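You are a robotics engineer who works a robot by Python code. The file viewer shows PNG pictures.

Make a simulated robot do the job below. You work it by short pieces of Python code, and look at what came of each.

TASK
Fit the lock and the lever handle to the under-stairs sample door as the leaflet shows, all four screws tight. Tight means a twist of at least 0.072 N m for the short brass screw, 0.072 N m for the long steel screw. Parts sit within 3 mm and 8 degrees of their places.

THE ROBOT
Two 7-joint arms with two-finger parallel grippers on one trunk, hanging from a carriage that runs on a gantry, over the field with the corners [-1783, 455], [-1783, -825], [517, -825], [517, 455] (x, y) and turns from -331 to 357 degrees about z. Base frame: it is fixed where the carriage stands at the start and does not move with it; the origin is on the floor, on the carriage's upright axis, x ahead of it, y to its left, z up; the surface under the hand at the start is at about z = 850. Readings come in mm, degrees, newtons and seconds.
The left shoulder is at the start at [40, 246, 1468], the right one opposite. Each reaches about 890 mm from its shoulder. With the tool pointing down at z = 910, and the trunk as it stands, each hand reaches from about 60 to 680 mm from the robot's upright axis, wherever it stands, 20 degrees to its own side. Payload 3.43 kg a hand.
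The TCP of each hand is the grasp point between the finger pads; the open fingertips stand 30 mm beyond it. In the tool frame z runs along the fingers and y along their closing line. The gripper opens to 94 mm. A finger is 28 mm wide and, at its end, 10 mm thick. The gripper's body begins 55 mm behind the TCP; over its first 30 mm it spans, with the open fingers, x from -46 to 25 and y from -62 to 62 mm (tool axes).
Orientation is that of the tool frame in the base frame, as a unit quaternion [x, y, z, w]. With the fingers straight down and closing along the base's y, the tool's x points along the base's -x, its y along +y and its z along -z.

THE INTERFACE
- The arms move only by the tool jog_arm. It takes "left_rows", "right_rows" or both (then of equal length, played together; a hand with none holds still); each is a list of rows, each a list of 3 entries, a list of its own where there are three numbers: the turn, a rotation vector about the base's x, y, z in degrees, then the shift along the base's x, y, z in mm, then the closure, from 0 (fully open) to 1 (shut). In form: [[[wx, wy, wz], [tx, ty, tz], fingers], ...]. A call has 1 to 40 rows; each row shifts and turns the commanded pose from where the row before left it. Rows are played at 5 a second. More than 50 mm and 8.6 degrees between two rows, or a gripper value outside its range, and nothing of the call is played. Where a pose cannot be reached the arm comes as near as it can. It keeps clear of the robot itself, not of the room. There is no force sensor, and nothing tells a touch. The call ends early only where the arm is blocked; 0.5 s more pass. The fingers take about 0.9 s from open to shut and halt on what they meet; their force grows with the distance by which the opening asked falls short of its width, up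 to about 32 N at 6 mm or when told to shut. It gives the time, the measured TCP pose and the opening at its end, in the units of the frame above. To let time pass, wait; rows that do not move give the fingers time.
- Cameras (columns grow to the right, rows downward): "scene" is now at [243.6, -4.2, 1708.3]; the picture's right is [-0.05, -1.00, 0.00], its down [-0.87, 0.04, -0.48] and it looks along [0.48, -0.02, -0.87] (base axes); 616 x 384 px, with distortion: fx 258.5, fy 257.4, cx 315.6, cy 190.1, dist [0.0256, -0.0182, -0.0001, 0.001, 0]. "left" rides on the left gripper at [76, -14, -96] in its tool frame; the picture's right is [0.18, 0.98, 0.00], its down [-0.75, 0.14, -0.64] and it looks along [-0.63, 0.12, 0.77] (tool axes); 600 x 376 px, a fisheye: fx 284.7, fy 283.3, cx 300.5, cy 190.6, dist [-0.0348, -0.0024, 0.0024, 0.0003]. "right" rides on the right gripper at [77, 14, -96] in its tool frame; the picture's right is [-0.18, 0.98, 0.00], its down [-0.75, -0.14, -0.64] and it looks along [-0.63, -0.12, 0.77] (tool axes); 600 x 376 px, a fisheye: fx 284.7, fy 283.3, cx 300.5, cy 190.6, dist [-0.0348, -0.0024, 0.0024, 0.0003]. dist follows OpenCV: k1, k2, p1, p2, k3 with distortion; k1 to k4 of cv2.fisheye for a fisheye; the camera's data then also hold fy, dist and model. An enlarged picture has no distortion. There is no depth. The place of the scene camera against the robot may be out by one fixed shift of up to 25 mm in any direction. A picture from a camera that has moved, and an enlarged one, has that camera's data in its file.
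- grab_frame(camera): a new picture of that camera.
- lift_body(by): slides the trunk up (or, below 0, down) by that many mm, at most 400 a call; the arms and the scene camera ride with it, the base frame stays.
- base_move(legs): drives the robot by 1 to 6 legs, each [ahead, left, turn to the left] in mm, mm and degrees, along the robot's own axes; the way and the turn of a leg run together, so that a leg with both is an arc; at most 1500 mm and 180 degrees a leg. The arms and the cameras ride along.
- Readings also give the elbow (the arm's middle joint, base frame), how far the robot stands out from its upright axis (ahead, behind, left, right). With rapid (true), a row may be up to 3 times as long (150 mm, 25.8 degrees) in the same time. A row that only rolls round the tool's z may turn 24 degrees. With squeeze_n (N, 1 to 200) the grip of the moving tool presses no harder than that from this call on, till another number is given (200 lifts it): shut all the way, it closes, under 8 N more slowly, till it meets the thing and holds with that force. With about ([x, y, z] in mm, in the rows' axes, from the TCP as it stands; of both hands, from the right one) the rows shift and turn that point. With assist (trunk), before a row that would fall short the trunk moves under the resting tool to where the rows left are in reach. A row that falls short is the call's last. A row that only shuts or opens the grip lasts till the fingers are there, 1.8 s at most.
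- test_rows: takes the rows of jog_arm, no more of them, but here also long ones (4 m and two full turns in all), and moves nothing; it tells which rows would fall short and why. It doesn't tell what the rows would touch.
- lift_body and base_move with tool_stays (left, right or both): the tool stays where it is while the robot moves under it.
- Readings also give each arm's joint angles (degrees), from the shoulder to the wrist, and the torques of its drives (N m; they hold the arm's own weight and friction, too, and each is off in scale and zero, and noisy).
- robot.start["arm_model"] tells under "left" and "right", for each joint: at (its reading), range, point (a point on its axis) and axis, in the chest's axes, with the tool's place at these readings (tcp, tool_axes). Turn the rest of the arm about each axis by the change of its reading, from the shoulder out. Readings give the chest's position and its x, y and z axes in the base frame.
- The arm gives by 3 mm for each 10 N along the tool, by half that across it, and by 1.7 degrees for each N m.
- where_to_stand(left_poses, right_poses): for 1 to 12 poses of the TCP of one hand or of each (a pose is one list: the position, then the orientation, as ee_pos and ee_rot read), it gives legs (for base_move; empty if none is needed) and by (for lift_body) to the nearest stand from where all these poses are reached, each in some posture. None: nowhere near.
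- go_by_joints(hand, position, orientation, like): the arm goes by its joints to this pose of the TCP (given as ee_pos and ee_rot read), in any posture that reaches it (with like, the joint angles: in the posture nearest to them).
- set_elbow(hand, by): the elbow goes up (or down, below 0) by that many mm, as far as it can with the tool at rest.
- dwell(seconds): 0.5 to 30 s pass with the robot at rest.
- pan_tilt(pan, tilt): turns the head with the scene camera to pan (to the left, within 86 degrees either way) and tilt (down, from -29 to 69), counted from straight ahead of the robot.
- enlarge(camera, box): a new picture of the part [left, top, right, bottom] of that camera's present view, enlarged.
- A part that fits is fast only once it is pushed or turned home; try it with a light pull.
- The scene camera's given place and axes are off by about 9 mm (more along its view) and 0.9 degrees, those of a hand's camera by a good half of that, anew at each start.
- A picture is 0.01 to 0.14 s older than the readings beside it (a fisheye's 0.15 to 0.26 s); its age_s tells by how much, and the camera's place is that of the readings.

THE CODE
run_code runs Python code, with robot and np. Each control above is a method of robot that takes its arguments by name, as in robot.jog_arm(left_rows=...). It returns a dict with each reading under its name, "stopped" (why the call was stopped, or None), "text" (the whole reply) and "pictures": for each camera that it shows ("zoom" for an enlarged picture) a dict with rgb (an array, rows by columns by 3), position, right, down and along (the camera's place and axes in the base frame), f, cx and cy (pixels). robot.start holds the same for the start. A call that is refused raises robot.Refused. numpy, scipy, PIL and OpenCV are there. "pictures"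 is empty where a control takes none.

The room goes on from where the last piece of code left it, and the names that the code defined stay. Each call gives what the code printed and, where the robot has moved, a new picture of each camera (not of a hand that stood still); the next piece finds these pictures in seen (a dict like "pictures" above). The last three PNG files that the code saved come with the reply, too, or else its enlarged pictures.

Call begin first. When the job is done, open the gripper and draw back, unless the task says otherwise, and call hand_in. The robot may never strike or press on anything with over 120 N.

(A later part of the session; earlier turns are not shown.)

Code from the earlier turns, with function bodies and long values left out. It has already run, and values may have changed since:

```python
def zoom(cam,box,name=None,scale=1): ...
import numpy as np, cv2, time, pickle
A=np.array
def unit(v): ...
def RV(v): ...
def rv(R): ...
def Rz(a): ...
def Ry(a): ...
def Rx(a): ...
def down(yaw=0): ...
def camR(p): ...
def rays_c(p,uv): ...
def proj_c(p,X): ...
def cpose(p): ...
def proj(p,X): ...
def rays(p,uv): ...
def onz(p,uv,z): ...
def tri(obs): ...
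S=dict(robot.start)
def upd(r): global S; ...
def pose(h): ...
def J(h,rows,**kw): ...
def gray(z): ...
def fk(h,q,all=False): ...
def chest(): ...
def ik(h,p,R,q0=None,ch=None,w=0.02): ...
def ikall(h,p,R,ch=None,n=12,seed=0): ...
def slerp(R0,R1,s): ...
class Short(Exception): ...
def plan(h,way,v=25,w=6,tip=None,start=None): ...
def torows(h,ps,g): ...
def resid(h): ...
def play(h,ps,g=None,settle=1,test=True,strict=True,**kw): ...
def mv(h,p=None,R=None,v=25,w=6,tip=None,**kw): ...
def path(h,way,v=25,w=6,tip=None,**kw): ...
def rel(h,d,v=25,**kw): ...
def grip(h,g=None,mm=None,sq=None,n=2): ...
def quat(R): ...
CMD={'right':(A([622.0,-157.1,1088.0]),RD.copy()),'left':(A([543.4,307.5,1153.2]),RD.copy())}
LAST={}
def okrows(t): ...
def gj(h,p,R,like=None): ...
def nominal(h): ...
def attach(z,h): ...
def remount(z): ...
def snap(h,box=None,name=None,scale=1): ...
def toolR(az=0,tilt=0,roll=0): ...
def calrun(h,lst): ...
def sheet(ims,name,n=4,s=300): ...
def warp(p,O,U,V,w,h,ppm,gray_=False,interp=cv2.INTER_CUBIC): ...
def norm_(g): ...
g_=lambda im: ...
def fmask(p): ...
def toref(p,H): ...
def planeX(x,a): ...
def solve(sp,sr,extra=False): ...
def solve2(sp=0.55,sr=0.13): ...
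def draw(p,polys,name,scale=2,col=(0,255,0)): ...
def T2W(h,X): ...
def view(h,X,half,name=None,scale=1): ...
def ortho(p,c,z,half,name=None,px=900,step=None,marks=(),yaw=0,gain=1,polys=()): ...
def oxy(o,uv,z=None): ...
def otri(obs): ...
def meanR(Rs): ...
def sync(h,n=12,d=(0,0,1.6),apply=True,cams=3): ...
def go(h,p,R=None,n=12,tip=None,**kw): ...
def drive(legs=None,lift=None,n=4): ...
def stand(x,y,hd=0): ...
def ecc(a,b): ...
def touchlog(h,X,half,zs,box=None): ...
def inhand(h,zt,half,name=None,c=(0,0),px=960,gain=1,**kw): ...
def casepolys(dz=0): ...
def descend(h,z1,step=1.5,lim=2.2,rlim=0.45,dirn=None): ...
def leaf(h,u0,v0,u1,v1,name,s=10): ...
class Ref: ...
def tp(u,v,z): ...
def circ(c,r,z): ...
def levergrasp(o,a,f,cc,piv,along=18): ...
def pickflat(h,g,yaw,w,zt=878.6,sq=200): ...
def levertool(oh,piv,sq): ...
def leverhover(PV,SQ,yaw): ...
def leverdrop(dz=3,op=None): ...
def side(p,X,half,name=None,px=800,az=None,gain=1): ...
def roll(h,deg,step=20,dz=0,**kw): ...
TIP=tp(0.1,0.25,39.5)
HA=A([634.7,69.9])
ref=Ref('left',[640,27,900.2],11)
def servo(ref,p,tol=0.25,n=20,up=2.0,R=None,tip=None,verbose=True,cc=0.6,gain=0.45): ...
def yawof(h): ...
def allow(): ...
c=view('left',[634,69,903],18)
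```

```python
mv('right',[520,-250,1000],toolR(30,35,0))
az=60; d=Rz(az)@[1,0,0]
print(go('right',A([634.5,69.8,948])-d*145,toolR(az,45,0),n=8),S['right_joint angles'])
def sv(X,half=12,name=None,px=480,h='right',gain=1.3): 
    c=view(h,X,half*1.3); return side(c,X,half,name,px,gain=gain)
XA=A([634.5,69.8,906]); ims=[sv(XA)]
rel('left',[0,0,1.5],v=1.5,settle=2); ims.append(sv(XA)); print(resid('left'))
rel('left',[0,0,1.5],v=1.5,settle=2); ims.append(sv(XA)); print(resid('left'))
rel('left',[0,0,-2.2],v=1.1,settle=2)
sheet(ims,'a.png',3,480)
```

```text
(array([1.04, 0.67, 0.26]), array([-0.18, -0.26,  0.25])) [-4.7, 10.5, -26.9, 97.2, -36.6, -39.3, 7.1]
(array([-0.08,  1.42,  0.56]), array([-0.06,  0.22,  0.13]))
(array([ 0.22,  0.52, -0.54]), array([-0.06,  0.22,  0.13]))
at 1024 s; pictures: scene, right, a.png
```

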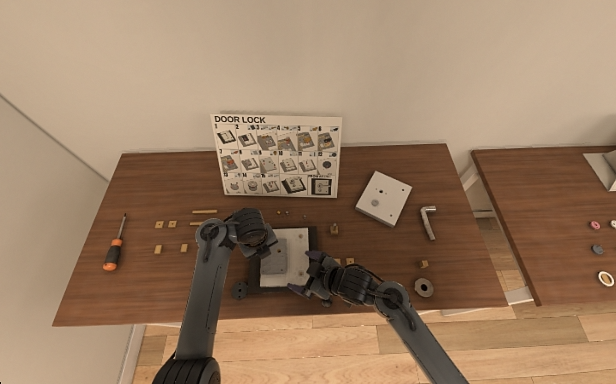

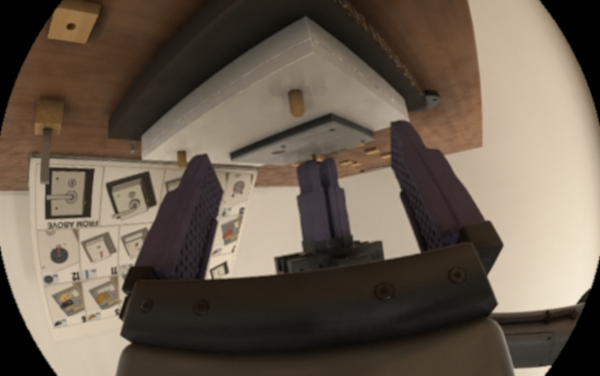

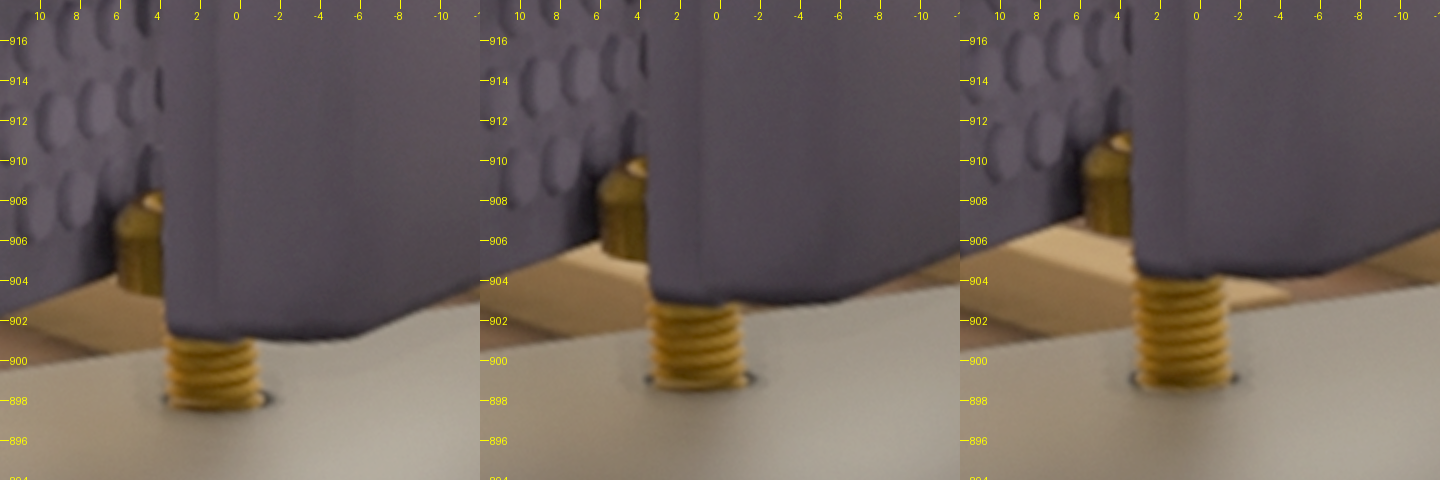

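```python
ims=[]
for i in range(6):
    ims.append(sv(XA,px=400)); print(CMD['left'][0][2]-39.5,resid('left'))
    if i<5: rel('left',[0,0,-1.1],v=1.1,settle=2)
sheet(ims,'a.png',3,400)
```

```text
896.3399999999999 (array([-0.28,  0.52,  1.56]), array([-0.09,  0.33,  0.13]))
895.2399999999999 (array([0.52, 1.02, 0.56]), array([-0.14,  0.08,  0.13]))
894.1399999999999 (array([0.82, 1.02, 0.96]), array([-0.  , -0.  ,  0.13]))
893.0399999999998 (array([ 0.72, -0.68,  0.96]), array([-0.  , -0.  ,  0.02]))
891.9399999999998 (array([ 0.72, -0.68,  2.06]), array([-0.  , -0.  ,  0.13]))
890.8399999999998 (array([ 0.62, -0.58,  3.16]), array([-0.11, -0.03,  0.13]))
at 1028 s; pictures: scene, left, a.png
```

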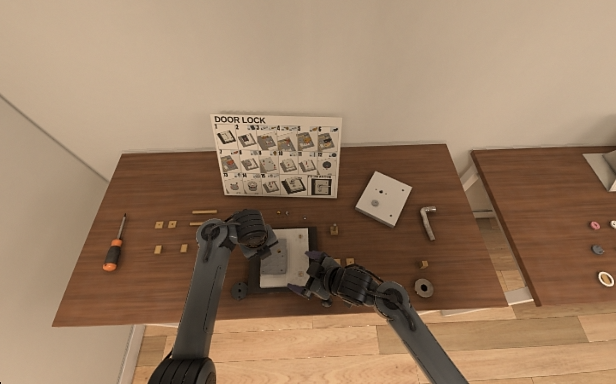

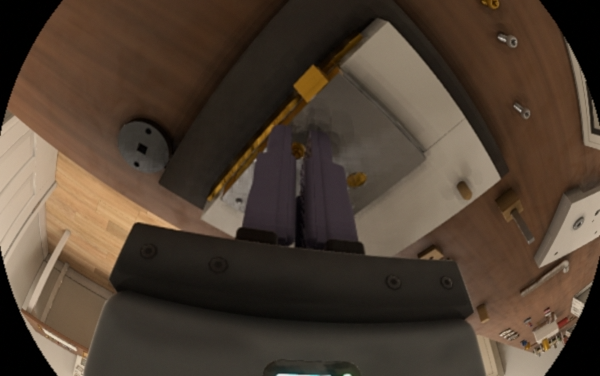

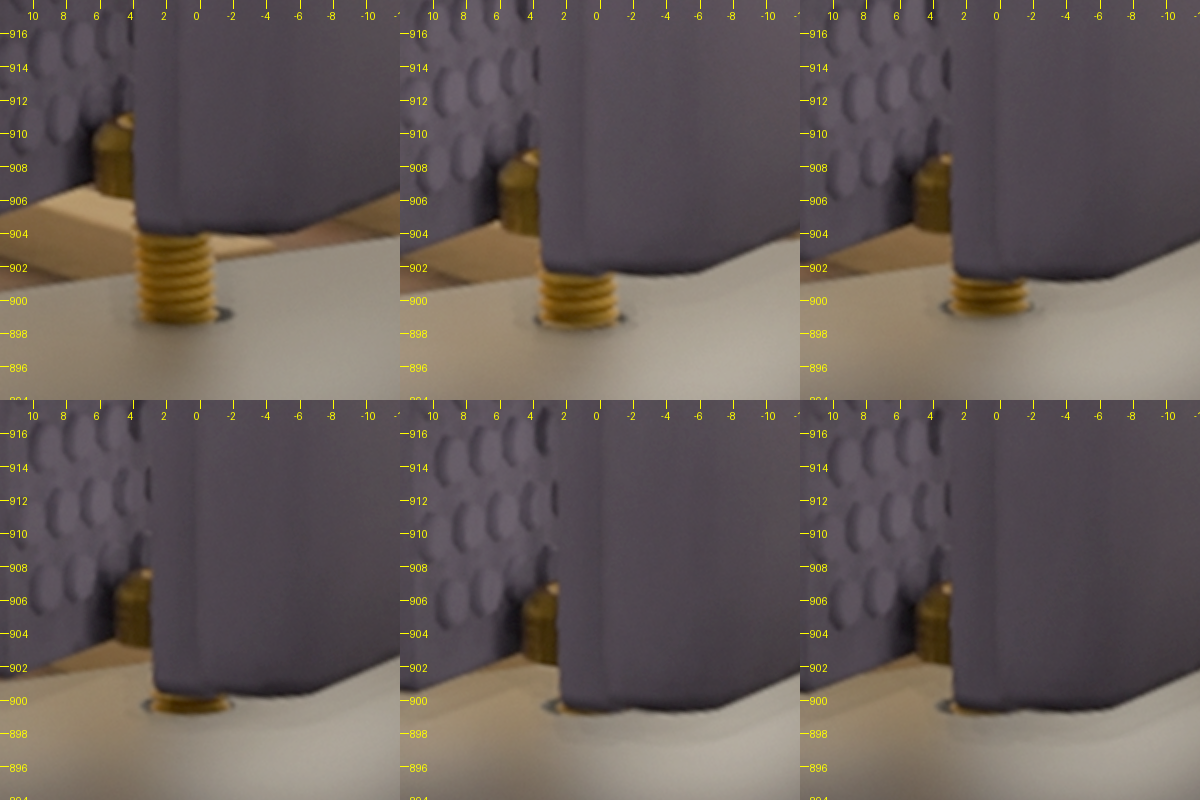

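```python
rel('left',[0,0,2.6],v=1.3)
roll('left',-330,step=15); print(yawof('left'),S['left_joint angles'],resid('left'),allow())
rel('left',[0,0,-1.5],v=1.5)
ims=[]
for i in range(4):
    roll('left',105,step=10,dz=-0.23); print(round(yawof('left')),S['left_joint angles'],S['left_joint torques'][6],resid('left'),allow(),S['left_opening'])
    ims.append(sv(XA,px=400))
rel('left',[0,0,3.2],v=1.1,settle=2); ims.append(sv(XA,px=400)); print(resid('left'))
rel('left',[0,0,-1.8],v=1.8,settle=2); ims.append(sv(XA,px=400)); print(resid('left'),CMD['left'][0])
sheet(ims,'a.png',3,400)
```

```text
179.99999999999997 [14.6, -4.0, -25.0, 75.7, 70.2, -92.3, 134.8] (array([-0.28,  0.72,  1.26]), array([ 0.34, -0.11, -0.11])) [' [360.0, -50.0]']
75 [7.9, -1.3, -18.0, 84.9, 22.4, -92.7, 70.8] -0.04 (array([1.02, 2.32, 2.19]), array([ 0.12, -0.34,  0.46])) [' [330.0, -160.0]'] 7.7
OFF left (array([3.62, 0.72, 2.82]), array([-0.51, -0.58,  0.45]))
-30 [8.0, -2.6, -7.0, 84.5, -25.8, -92.4, 3.3] -0.15 (array([3.62, 0.72, 2.82]), array([-0.51, -0.58,  0.45])) [' [230.0, -260.0]'] 7.7
-135 [15.6, -2.3, -1.5, 74.8, -71.8, -91.9, -61.3] -0.1 (array([0.52, 0.12, 2.95]), array([-0.04,  0.11, -0.08])) [' [120.0, -360.0]'] 7.7
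120 [16.9, -1.1, -2.8, 73.4, -77.3, -90.5, -160.1] -0.11 (array([-0.08,  1.52,  2.38]), array([ 0.18, -0.37, -0.  ])) [' [20.0, -360.0]'] 7.7
(array([0.62, 1.62, 0.48]), array([ 0.23, -0.53, -0.  ]))
(array([0.82, 1.62, 1.98]), array([ 0.18, -0.37, -0.  ])) [633.38  70.18 931.92]
at 1046 s; pictures: scene, left, a.png
```

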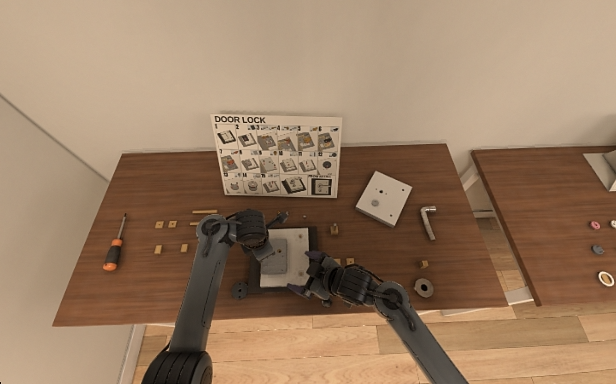

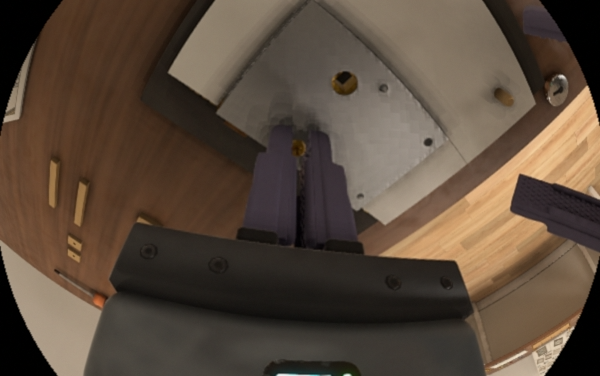

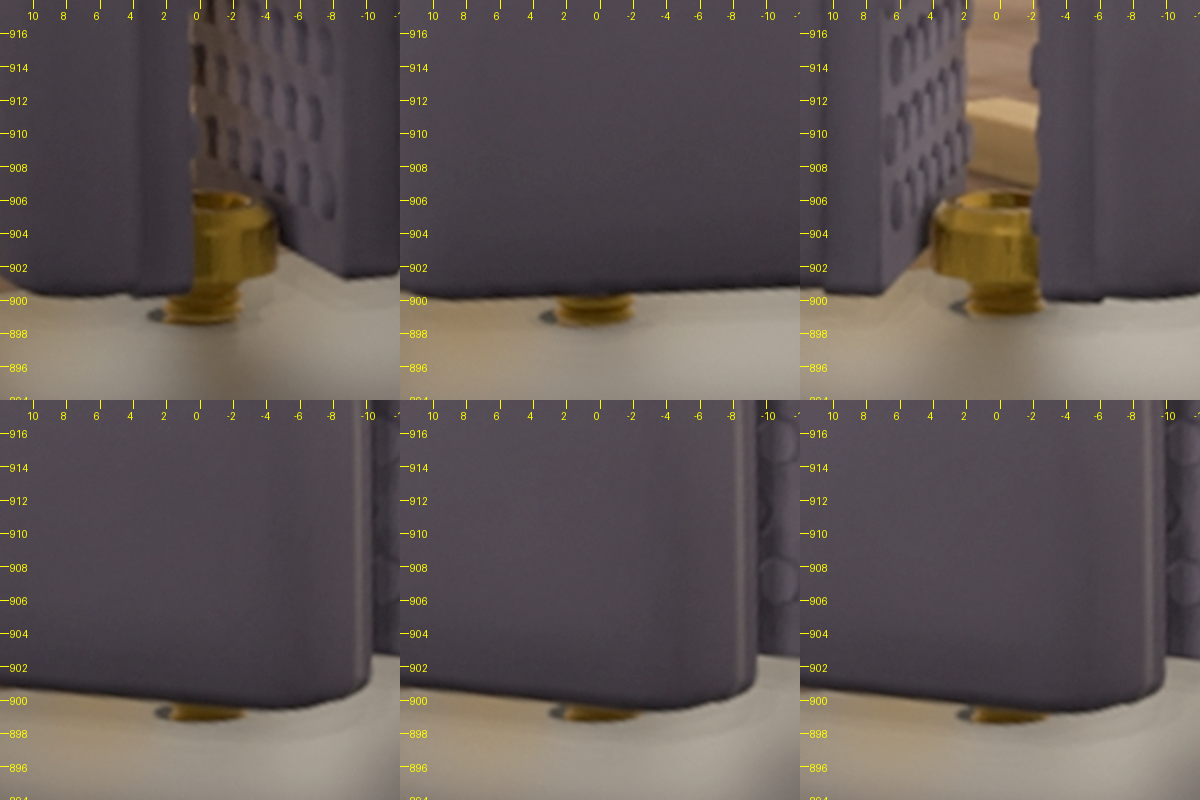

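```python
rel('left',[0,0,1.2],v=1.2); print(grip('left',mm=16,n=3)); rel('left',[0,0,8],v=4)
roll('left',-420,step=22); print(yawof('left'),sync('left',10),CMD['left'][0])
a=sv(XA,px=600)
c=view('left',[634.5,69.8,903],16); o=ortho(c,[634.5,69.8],906.3,10,None,600,gain=1.3,marks=[(634.5,69.8)])
sheet([a,o],'a.png',2,600)
```

```text
15.8
180.0 (array([-0.17,  0.74,  1.56]), array([ 0.13,  0.01, -0.43])) [633.21  70.92 942.68]
at 1058 s; pictures: scene, left, a.png
```

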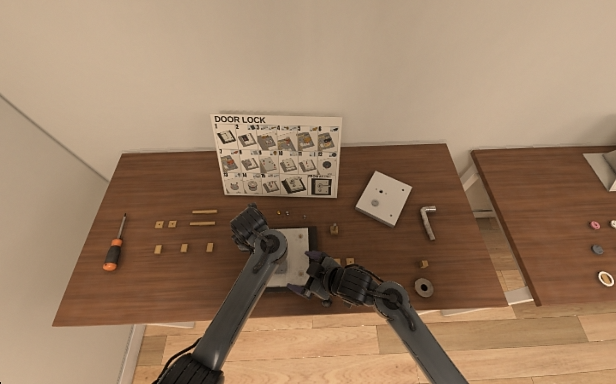

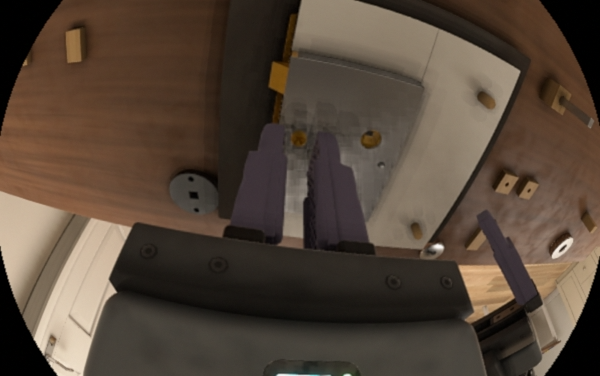

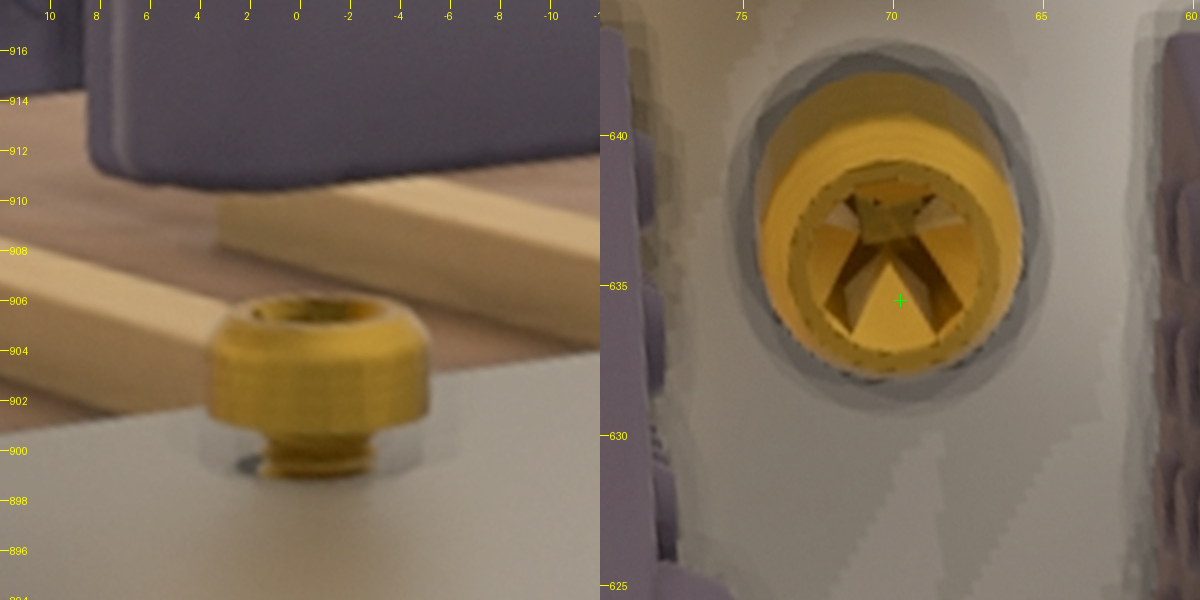

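```python
def stroke(h,xy,ztcp,deg=420,sq=15,pitch=0.8,open_=16,parts=4,watch=None):
    mv(h,[xy[0],xy[1],ztcp+3],v=4,test=False); mv(h,[xy[0],xy[1],ztcp],v=1.5,test=False)
    w=grip(h,1,sq=sq,n=4); out=[]
    for i in range(parts):
        roll(h,deg/parts,step=12,dz=-pitch*deg/parts/360,strict=False); out.append((S[h+'_joint torques'][6],S[h+'_opening'],resid(h)[0].round(1).tolist()))
        if watch: watch()
    print('grip',w,out)
    grip(h,mm=open_,n=3); rel(h,[0,0,8],v=4,test=False); roll(h,-deg,step=22,settle=2)
def headview(X,zt,h='left'):
    a=sv(A([X[0],X[1],zt-2]),px=480,half=10)
    c=view(h,[X[0],X[1],zt-2],16); o=ortho(c,X,zt,8,None,480,gain=1.3,marks=[X[:2]]); return [a,o]
SA=A([635.1,70.0]); ims=[]
stroke('left',SA,932.7); ims+=headview(SA,905.4)
stroke('left',SA,931.9); ims+=headview(SA,904.5)
sheet(ims,'a.png',2,480)
```

```text
grip 8.0 [(-0.04, 8.0, [0.4, -0.3, 0.8]), (-0.04, 8.0, [0.2, -0.4, 1.3]), (0.05, 8.0, [-0.3, -0.7, 1.1]), (0.03, 8.0, [-0.7, 0.8, 0.8])]
grip 8.0 [(-0.15, 7.9, [-0.6, -0.8, 1.6]), (-0.21, 7.9, [-1.0, 0.5, 1.2]), (-0.23, 7.9, [-0.9, 0.4, 1.2]), (0.04, 7.9, [-1.1, 0.2, 1.2])]
at 1097 s; pictures: scene, a.png
```

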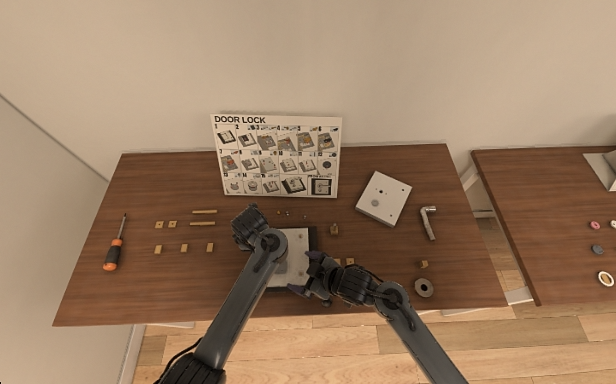

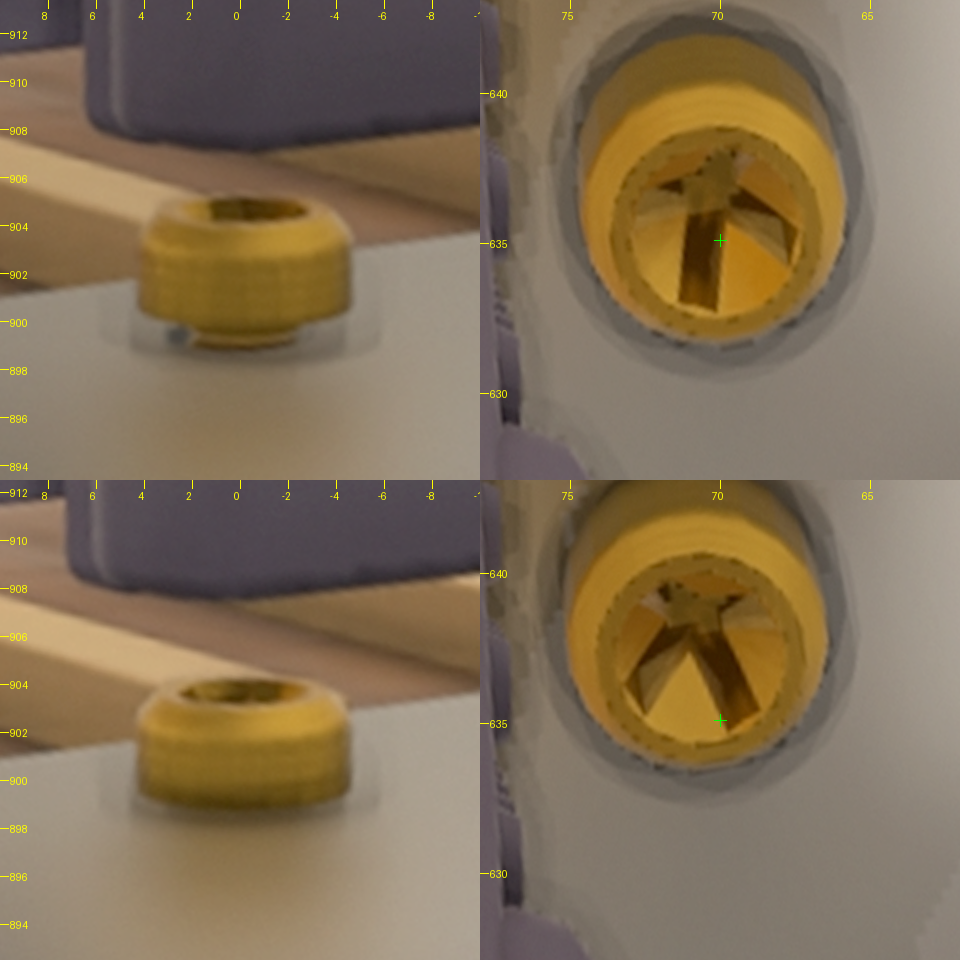

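```python
ref=Ref('left',[637.6,70.6,904.5],7,pic=ims[-1]['p'])
mv('left',[637,70.5,936],v=4); print(sync('left',8))
e=servo(ref,[637.1,70.6,931.0],tol=0.3); print(CMD['left'][0],e)
print(grip('left',1,sq=15,n=4)); ims=[]
for i in range(6):
    roll('left',35,step=7,dz=-0.04,strict=False); T=[upd(robot.dwell(seconds=0.5))['left_joint torques'][6] for k in range(6)]
    print(35*(i+1),np.mean(T).round(3),S['left_opening'],resid('left')); ims.append(inhand('left',26.5,6,None,(0,0),px=400,gain=1.4))
sheet(ims,'a.png',3,400)
```

```text
(array([-0.45, -0.1 ,  1.46]), array([-0.21,  0.32, -0.37]))
Traceback (most recent call last):
  File "code103", line 4, in <module>
    e=servo(ref,[637.1,70.6,931.0],tol=0.3); print(CMD['left'][0],e)
  File "code97", line 8, in servo
    if ref.cc<cc: raise Exception('poor match %.2f'%ref.cc)
                  ^^^^^^^^^^^^^^^^^^^^^^^^^^^^^^^^^^^^^^^^^
Exception: poor match 0.50
at 1103 s; pictures: scene, left, 2000_zoom.png, 2002_zoom.png
```

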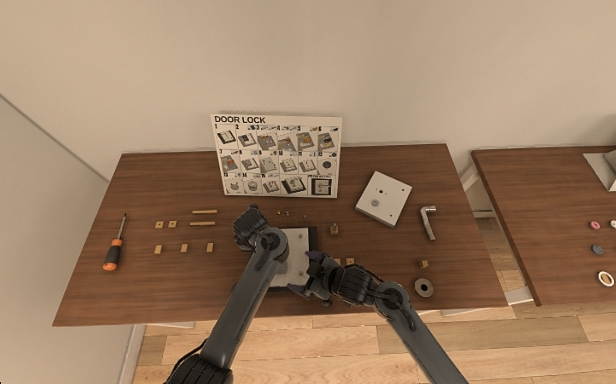

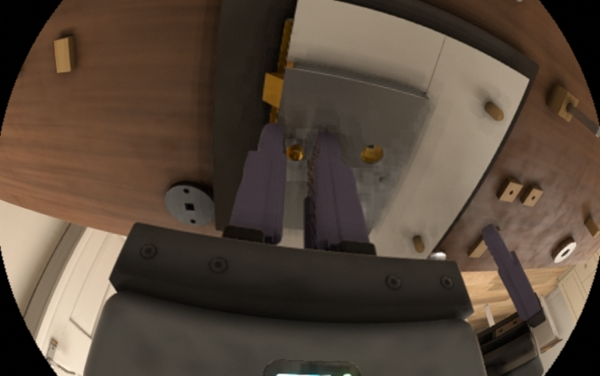

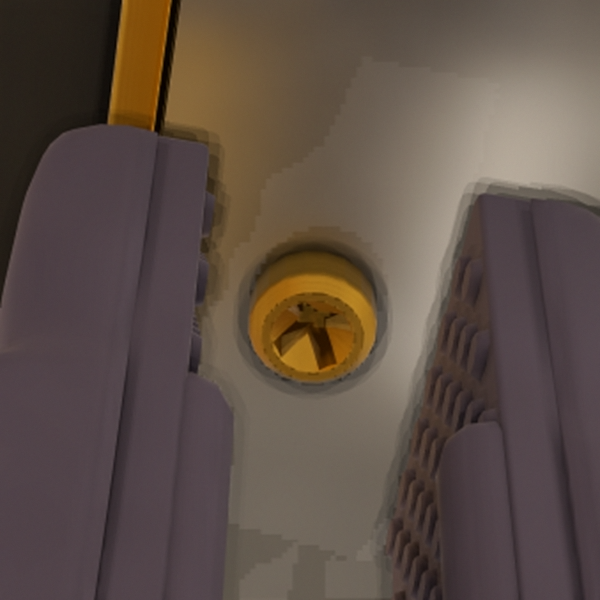

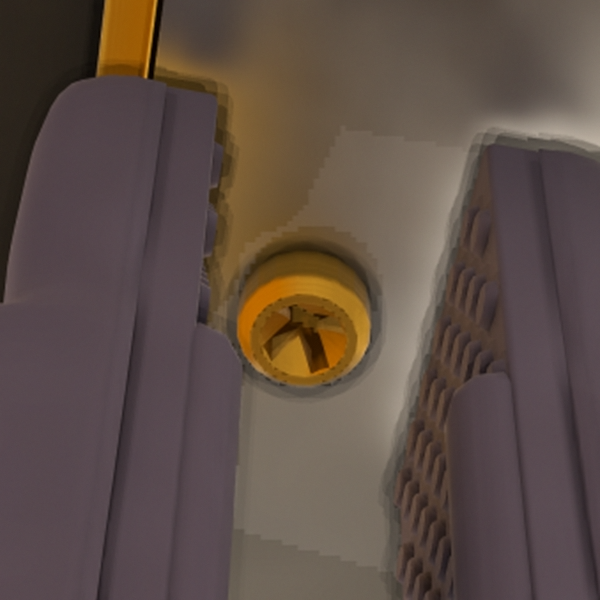

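```python
print(CMD['left'][0],resid('left'),ref.last['p']['tool'][0])
def headinhand(h,ztop,name='a.png',half=9,px=720):
    zt=CMD[h][0][2]-ztop; return inhand(h,zt,half,name,(0,0),px=px,gain=1.4,marks=[(0,0,-zt)],polys=[circ((0,0),3.55,-zt)])
oh=headinhand('left',904.5)
```

```text
[636.04  69.99 931.  ] (array([-0.54,  0.01,  0.  ]), array([-0.03,  0.02, -0.01])) [636.04  69.99 931.  ]
at 1103 s; pictures: a.png
```

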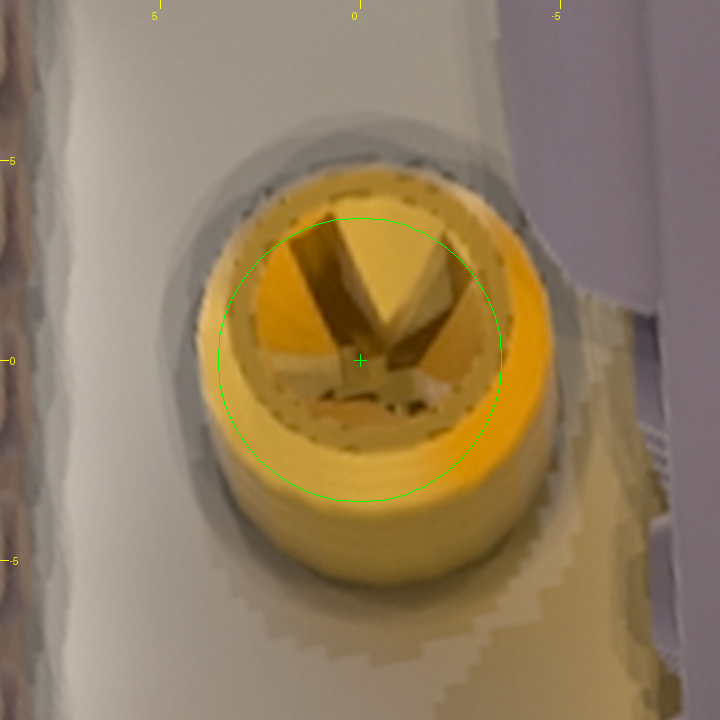

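```python
rel('left',[-1.1,0.2,2],v=2.5); rel('left',[0,0,-2],v=2)
print(grip('left',1,sq=15,n=4)); ims=[headinhand('left',904.5,None,6,360)]
for i in range(7):
    roll('left',35,step=7,dz=-0.03,strict=False); T=[upd(robot.dwell(seconds=0.5))['left_joint torques'][6] for k in range(6)]
    print(35*(i+1),np.mean(T).round(3),S['left_opening'],resid('left')); ims.append(headinhand('left',904.3,None,6,360))
sheet(ims,'a.png',4,360)
```

```text
7.4
35 -0.068 7.4 (array([-0.54,  0.11,  0.43]), array([ 0.19, -0.36,  0.27]))
70 -0.047 7.5 (array([-0.54,  2.31,  1.16]), array([-0.01, -0.26,  0.17]))
105 -0.018 7.5 (array([0.86, 2.01, 1.19]), array([-0.45, -0.01,  0.11]))
140 -0.025 7.5 (array([0.96, 1.51, 1.52]), array([-0.25, -0.08,  0.42]))
175 -0.05 7.5 (array([1.26, 1.41, 1.25]), array([-0.39,  0.11,  0.38]))
210 -0.055 7.5 (array([0.36, 1.81, 1.88]), array([-0.13,  0.21,  0.16]))
245 -0.062 7.8 (array([0.06, 2.01, 1.91]), array([0.3 , 0.22, 0.54]))
at 1137 s; pictures: scene, left, a.png
```

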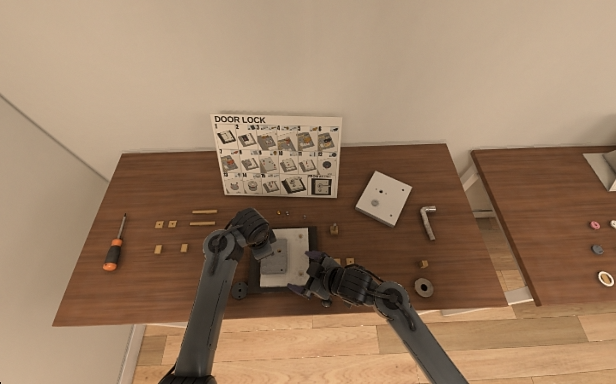

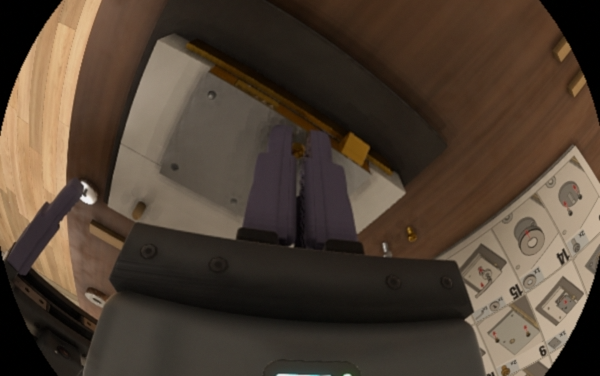

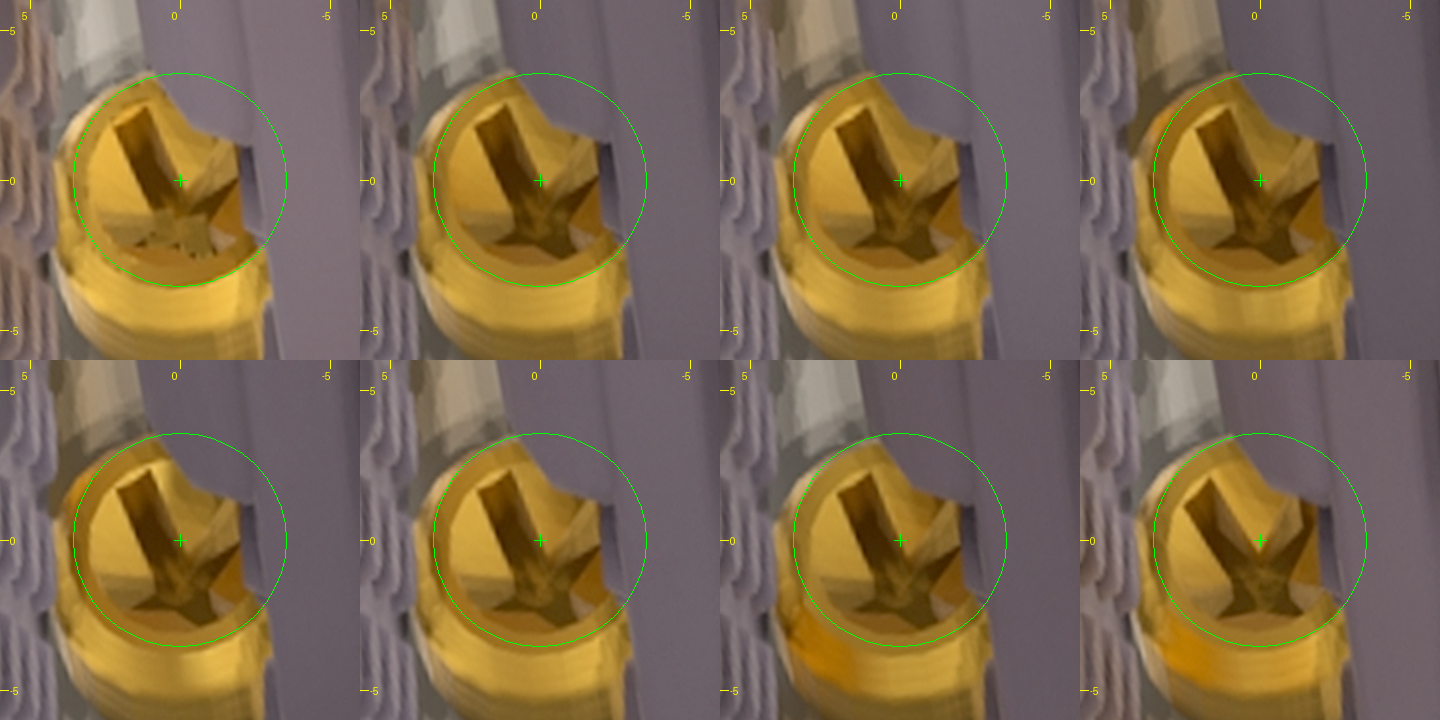

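```python
import inspect
print(S['text'])
grip('left',mm=16,n=3)
rel('left',[0,0,10],v=4,test=False)
ims=headview(XA,904.2)
print(yawof('left') if True else '')
sheet(ims,'a.png',2,1) if False else None
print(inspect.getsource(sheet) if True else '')
```

```text
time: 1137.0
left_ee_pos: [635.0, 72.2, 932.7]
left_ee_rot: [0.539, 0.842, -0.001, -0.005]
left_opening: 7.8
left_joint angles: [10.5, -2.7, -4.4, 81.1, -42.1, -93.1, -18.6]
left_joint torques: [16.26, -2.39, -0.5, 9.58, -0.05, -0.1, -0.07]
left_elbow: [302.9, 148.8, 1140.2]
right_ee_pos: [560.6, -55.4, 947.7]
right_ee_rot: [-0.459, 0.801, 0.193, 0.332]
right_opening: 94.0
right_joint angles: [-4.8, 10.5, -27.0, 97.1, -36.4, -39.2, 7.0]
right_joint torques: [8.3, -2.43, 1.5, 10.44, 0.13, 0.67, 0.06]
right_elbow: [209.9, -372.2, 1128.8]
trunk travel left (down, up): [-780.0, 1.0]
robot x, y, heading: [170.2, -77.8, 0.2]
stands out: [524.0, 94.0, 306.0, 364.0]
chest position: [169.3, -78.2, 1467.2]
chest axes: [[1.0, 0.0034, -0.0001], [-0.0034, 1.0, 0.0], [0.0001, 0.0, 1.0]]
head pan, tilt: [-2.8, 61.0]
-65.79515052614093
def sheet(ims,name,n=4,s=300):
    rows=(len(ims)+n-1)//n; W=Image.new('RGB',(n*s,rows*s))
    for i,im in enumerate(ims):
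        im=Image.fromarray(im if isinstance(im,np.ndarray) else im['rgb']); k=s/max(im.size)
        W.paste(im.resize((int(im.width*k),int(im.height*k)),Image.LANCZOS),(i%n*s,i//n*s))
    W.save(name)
at 1140 s; pictures: scene, left, 2077_zoom.png, 2078_zoom.png
```

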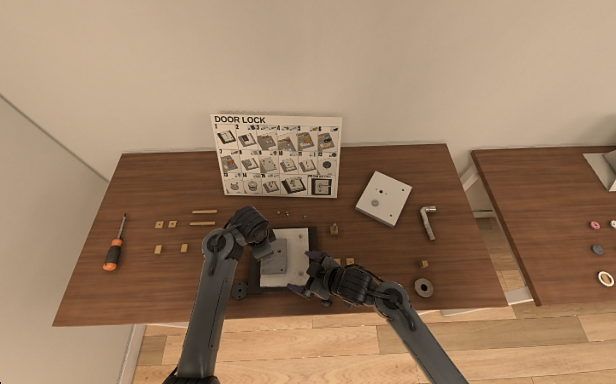

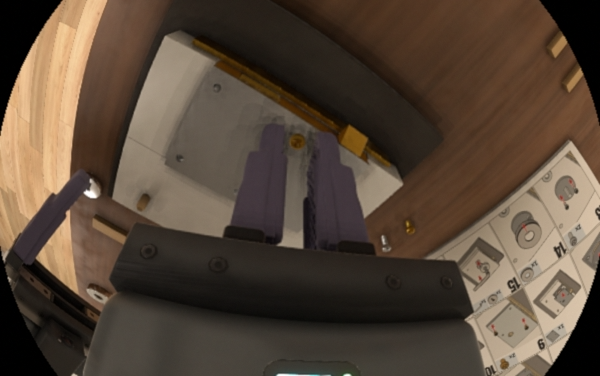

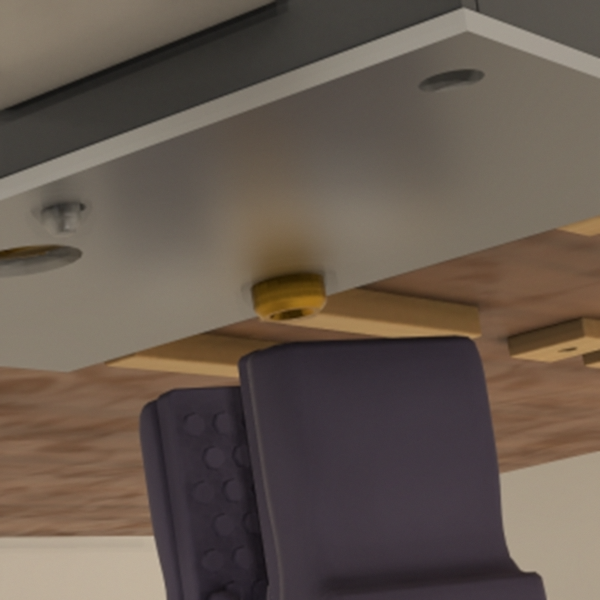

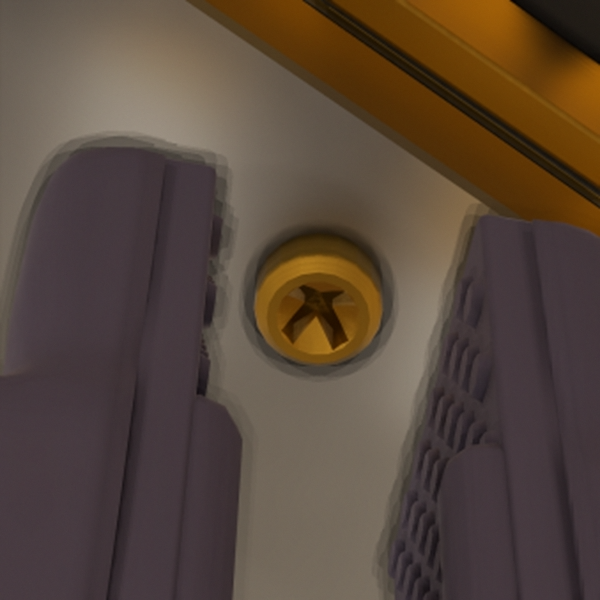

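```python
rel('left',[0,0,25],v=10,test=False)
roll('left',-(180+65.8),step=22,settle=2)
print(yawof('left'))
mv('left',[700,50,975],down(180))
go('left',[794,34,940],down(180))
print(S['text'])
o=ortho(view('left',[794,20,862],45),(794,20),864,35,'a.png',px=900,gain=1.3)
zoom('scene',[205,105,345,205],'b.png',scale=2)
```

```text
-179.99519788130027
time: 1154.4
left_ee_pos: [794.3, 34.3, 940.4]
left_ee_rot: [1.0, 0.001, -0.002, -0.001]
left_opening: 15.3
left_joint angles: [48.9, -15.0, 0.3, 21.5, 29.8, -69.2, 163.0]
left_joint torques: [24.53, -2.28, -1.18, 6.86, -0.09, 0.17, -0.11]
left_elbow: [475.1, 84.6, 1274.5]
right_ee_pos: [560.7, -55.4, 947.8]
right_ee_rot: [-0.459, 0.801, 0.193, 0.332]
right_opening: 94.0
right_joint angles: [-4.8, 10.5, -27.0, 97.2, -36.5, -39.3, 7.0]
right_joint torques: [8.2, -2.39, 1.52, 10.33, 0.11, 0.67, 0.07]
right_elbow: [210.0, -371.6, 1129.9]
left joints allow a turn about the tool's z of: [360.0, -10.0]
trunk travel left (down, up): [-780.0, 1.0]
robot x, y, heading: [170.2, -77.8, 0.2]
stands out: [730.0, 94.0, 316.0, 364.0]
chest position: [168.4, -78.2, 1465.6]
chest axes: [[1.0, 0.0034, 0.0], [-0.0034, 1.0, 0.0], [0.0, 0.0, 1.0]]
head pan, tilt: [-2.8, 61.0]
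at 1154 s; pictures: scene, left, a.png, b.png
```

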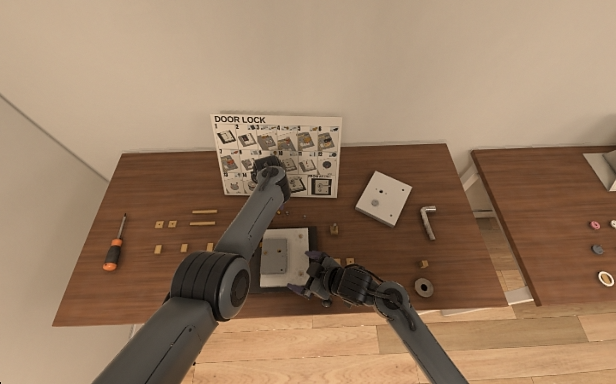

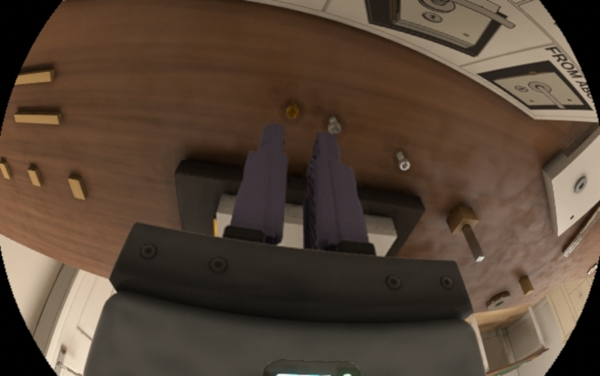

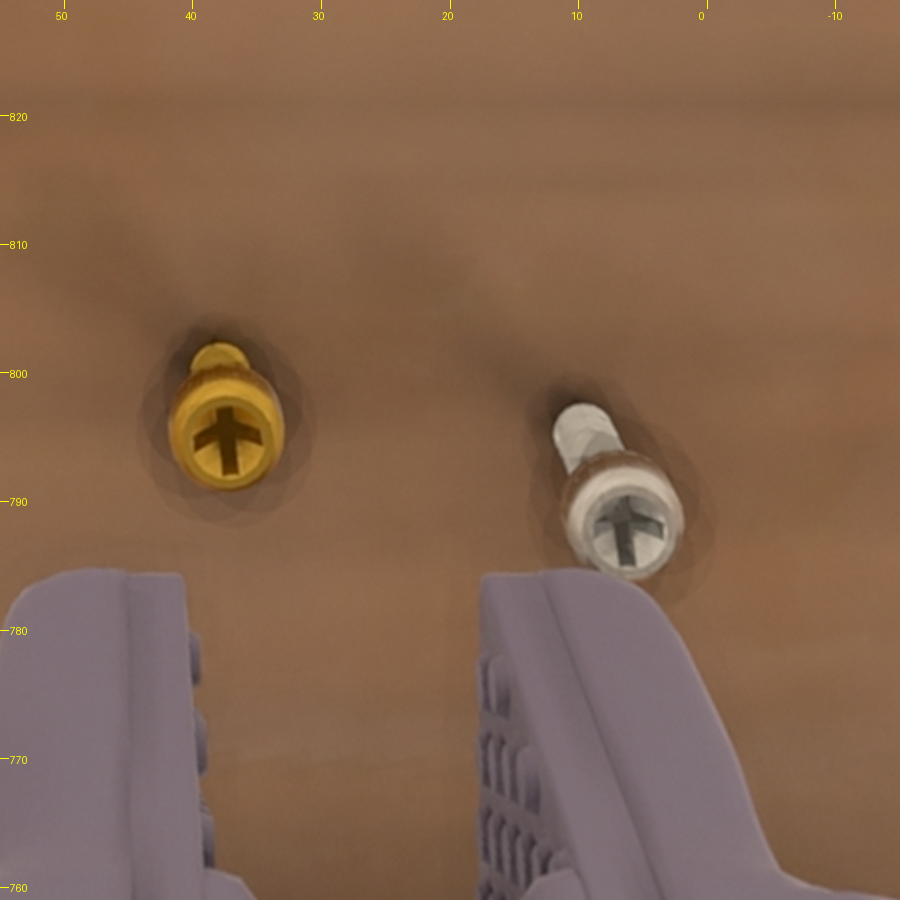

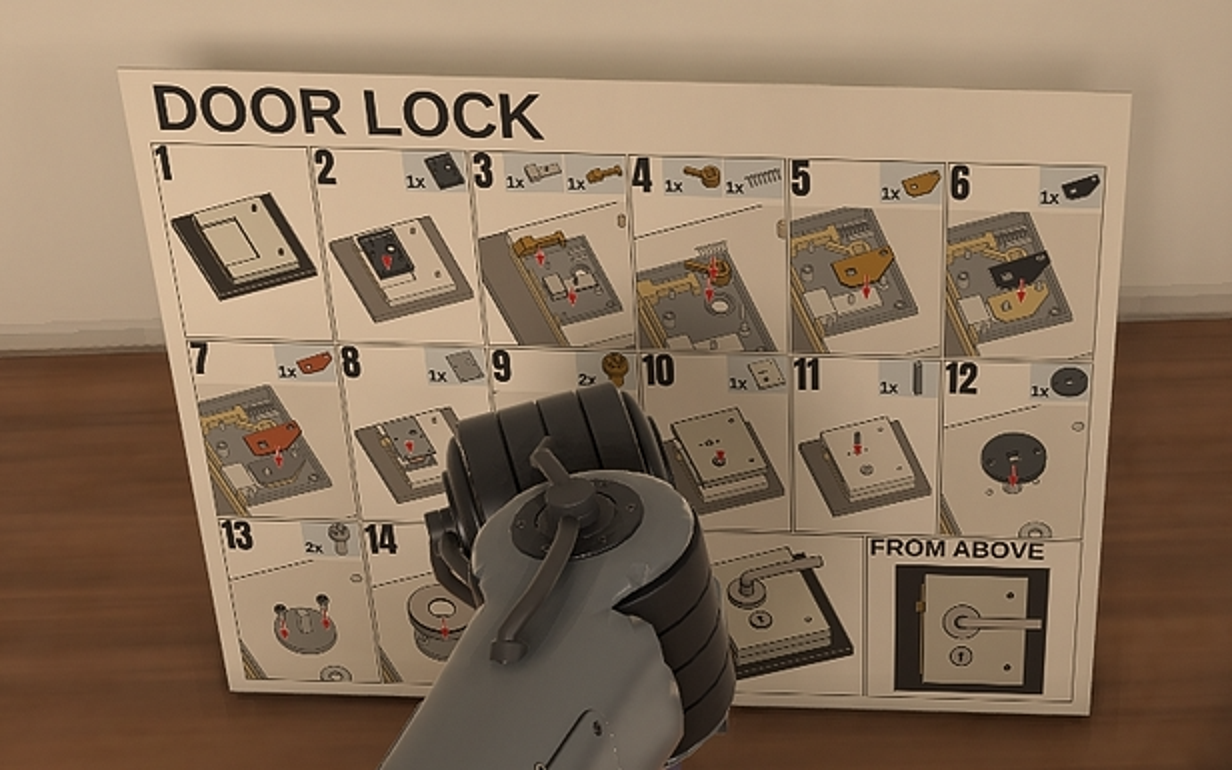

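```python
print(oxy(o,(228,445)), oxy(o,(218,368),850), oxy(o,(627,533),872), oxy(o,(582,428),850))
print(robot.test_rows(left_rows=[[[0,0,0],[0,3,-52],0.8]])['text'])
```

```text
[794.39  37.27 864.  ] [794.59  37.37 850.  ] [791.44   8.06 872.  ] [789.55   6.81 850.  ]
left hand would fall short: row 1 (row 1: joint 7 at its end (1 is at the shoulder); short by 32.0 mm and 0.0 degrees; the last pose is in reach with the trunk moved by -150.0 mm; with assist the robot looks for a place from which the rows are in reach)
at 1154 s; pictures: scene
```

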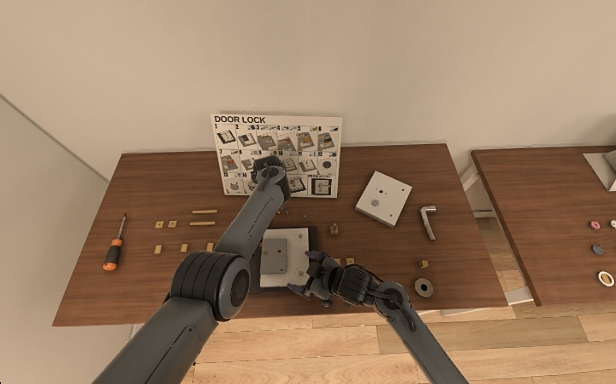

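```python
mv('left',[694,37,960],down(180))
rel('right',[0,0,20],v=10)
stand(270,-77)
print(CMD['left'][0],CMD['right'][0])
go('left',[794.4,37.3,915],down(180))
o=ortho(view('left',[794,37,862],25),(794.4,37.3),864,15,'a.png',px=720,gain=1.3,marks=[(794.4,37.3)],polys=[circ((794.4,37.3),3.55,864)])
print(S['left_joint angles'],allow())
```

```text
drive None [266.9, -76.8, 0.4] [267.4, -76.2, 1467.7] []
[793.55  37.17 960.15] [661.02 -54.88 966.62]
[22.6, -12.3, -14.2, 59.3, 45.5, -82.0, 152.5] [' [360.0, 0.0]']
at 1173 s; pictures: scene, right, left, a.png
```

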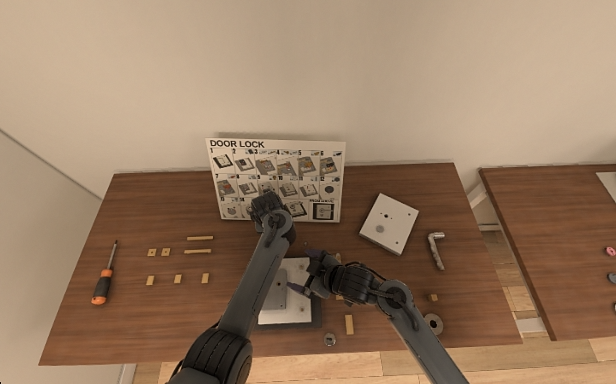

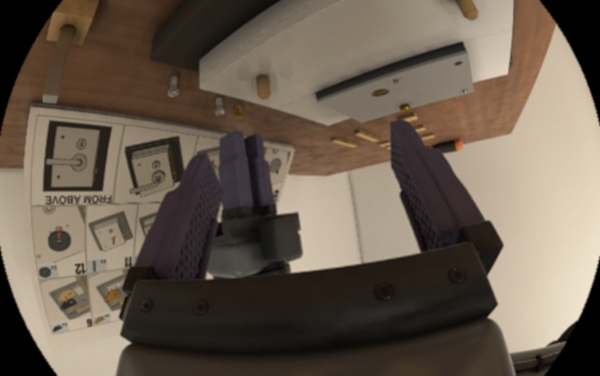

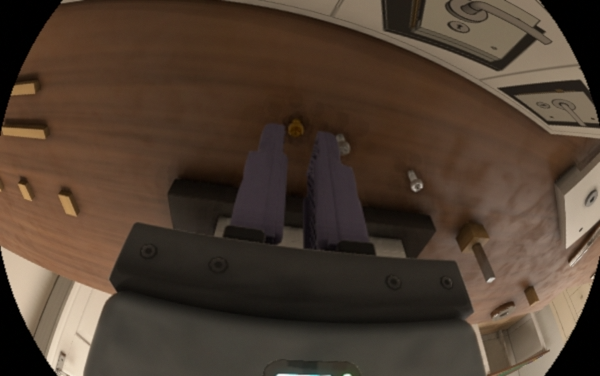

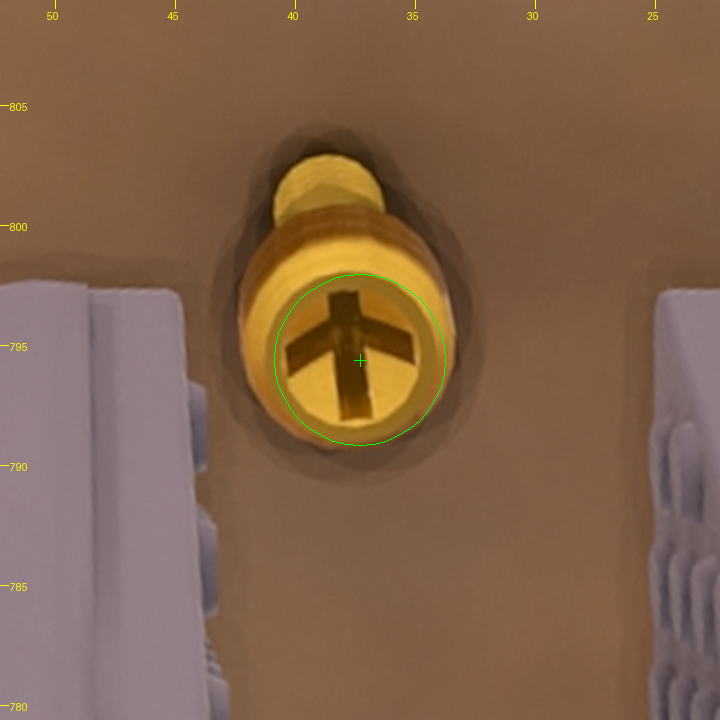

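```python
grip('left',mm=17,n=3)
mv('left',[794.55,37.6,897],v=5); mv('left',[794.55,37.6,889.5],v=2)
print(resid('left'))
a=headinhand('left',864,'a.png')
```

```text
(array([-0.05,  0.2 , -0.2 ]), array([ 0.11,  0.11, -0.46]))
at 1178 s; pictures: scene, left, a.png
```

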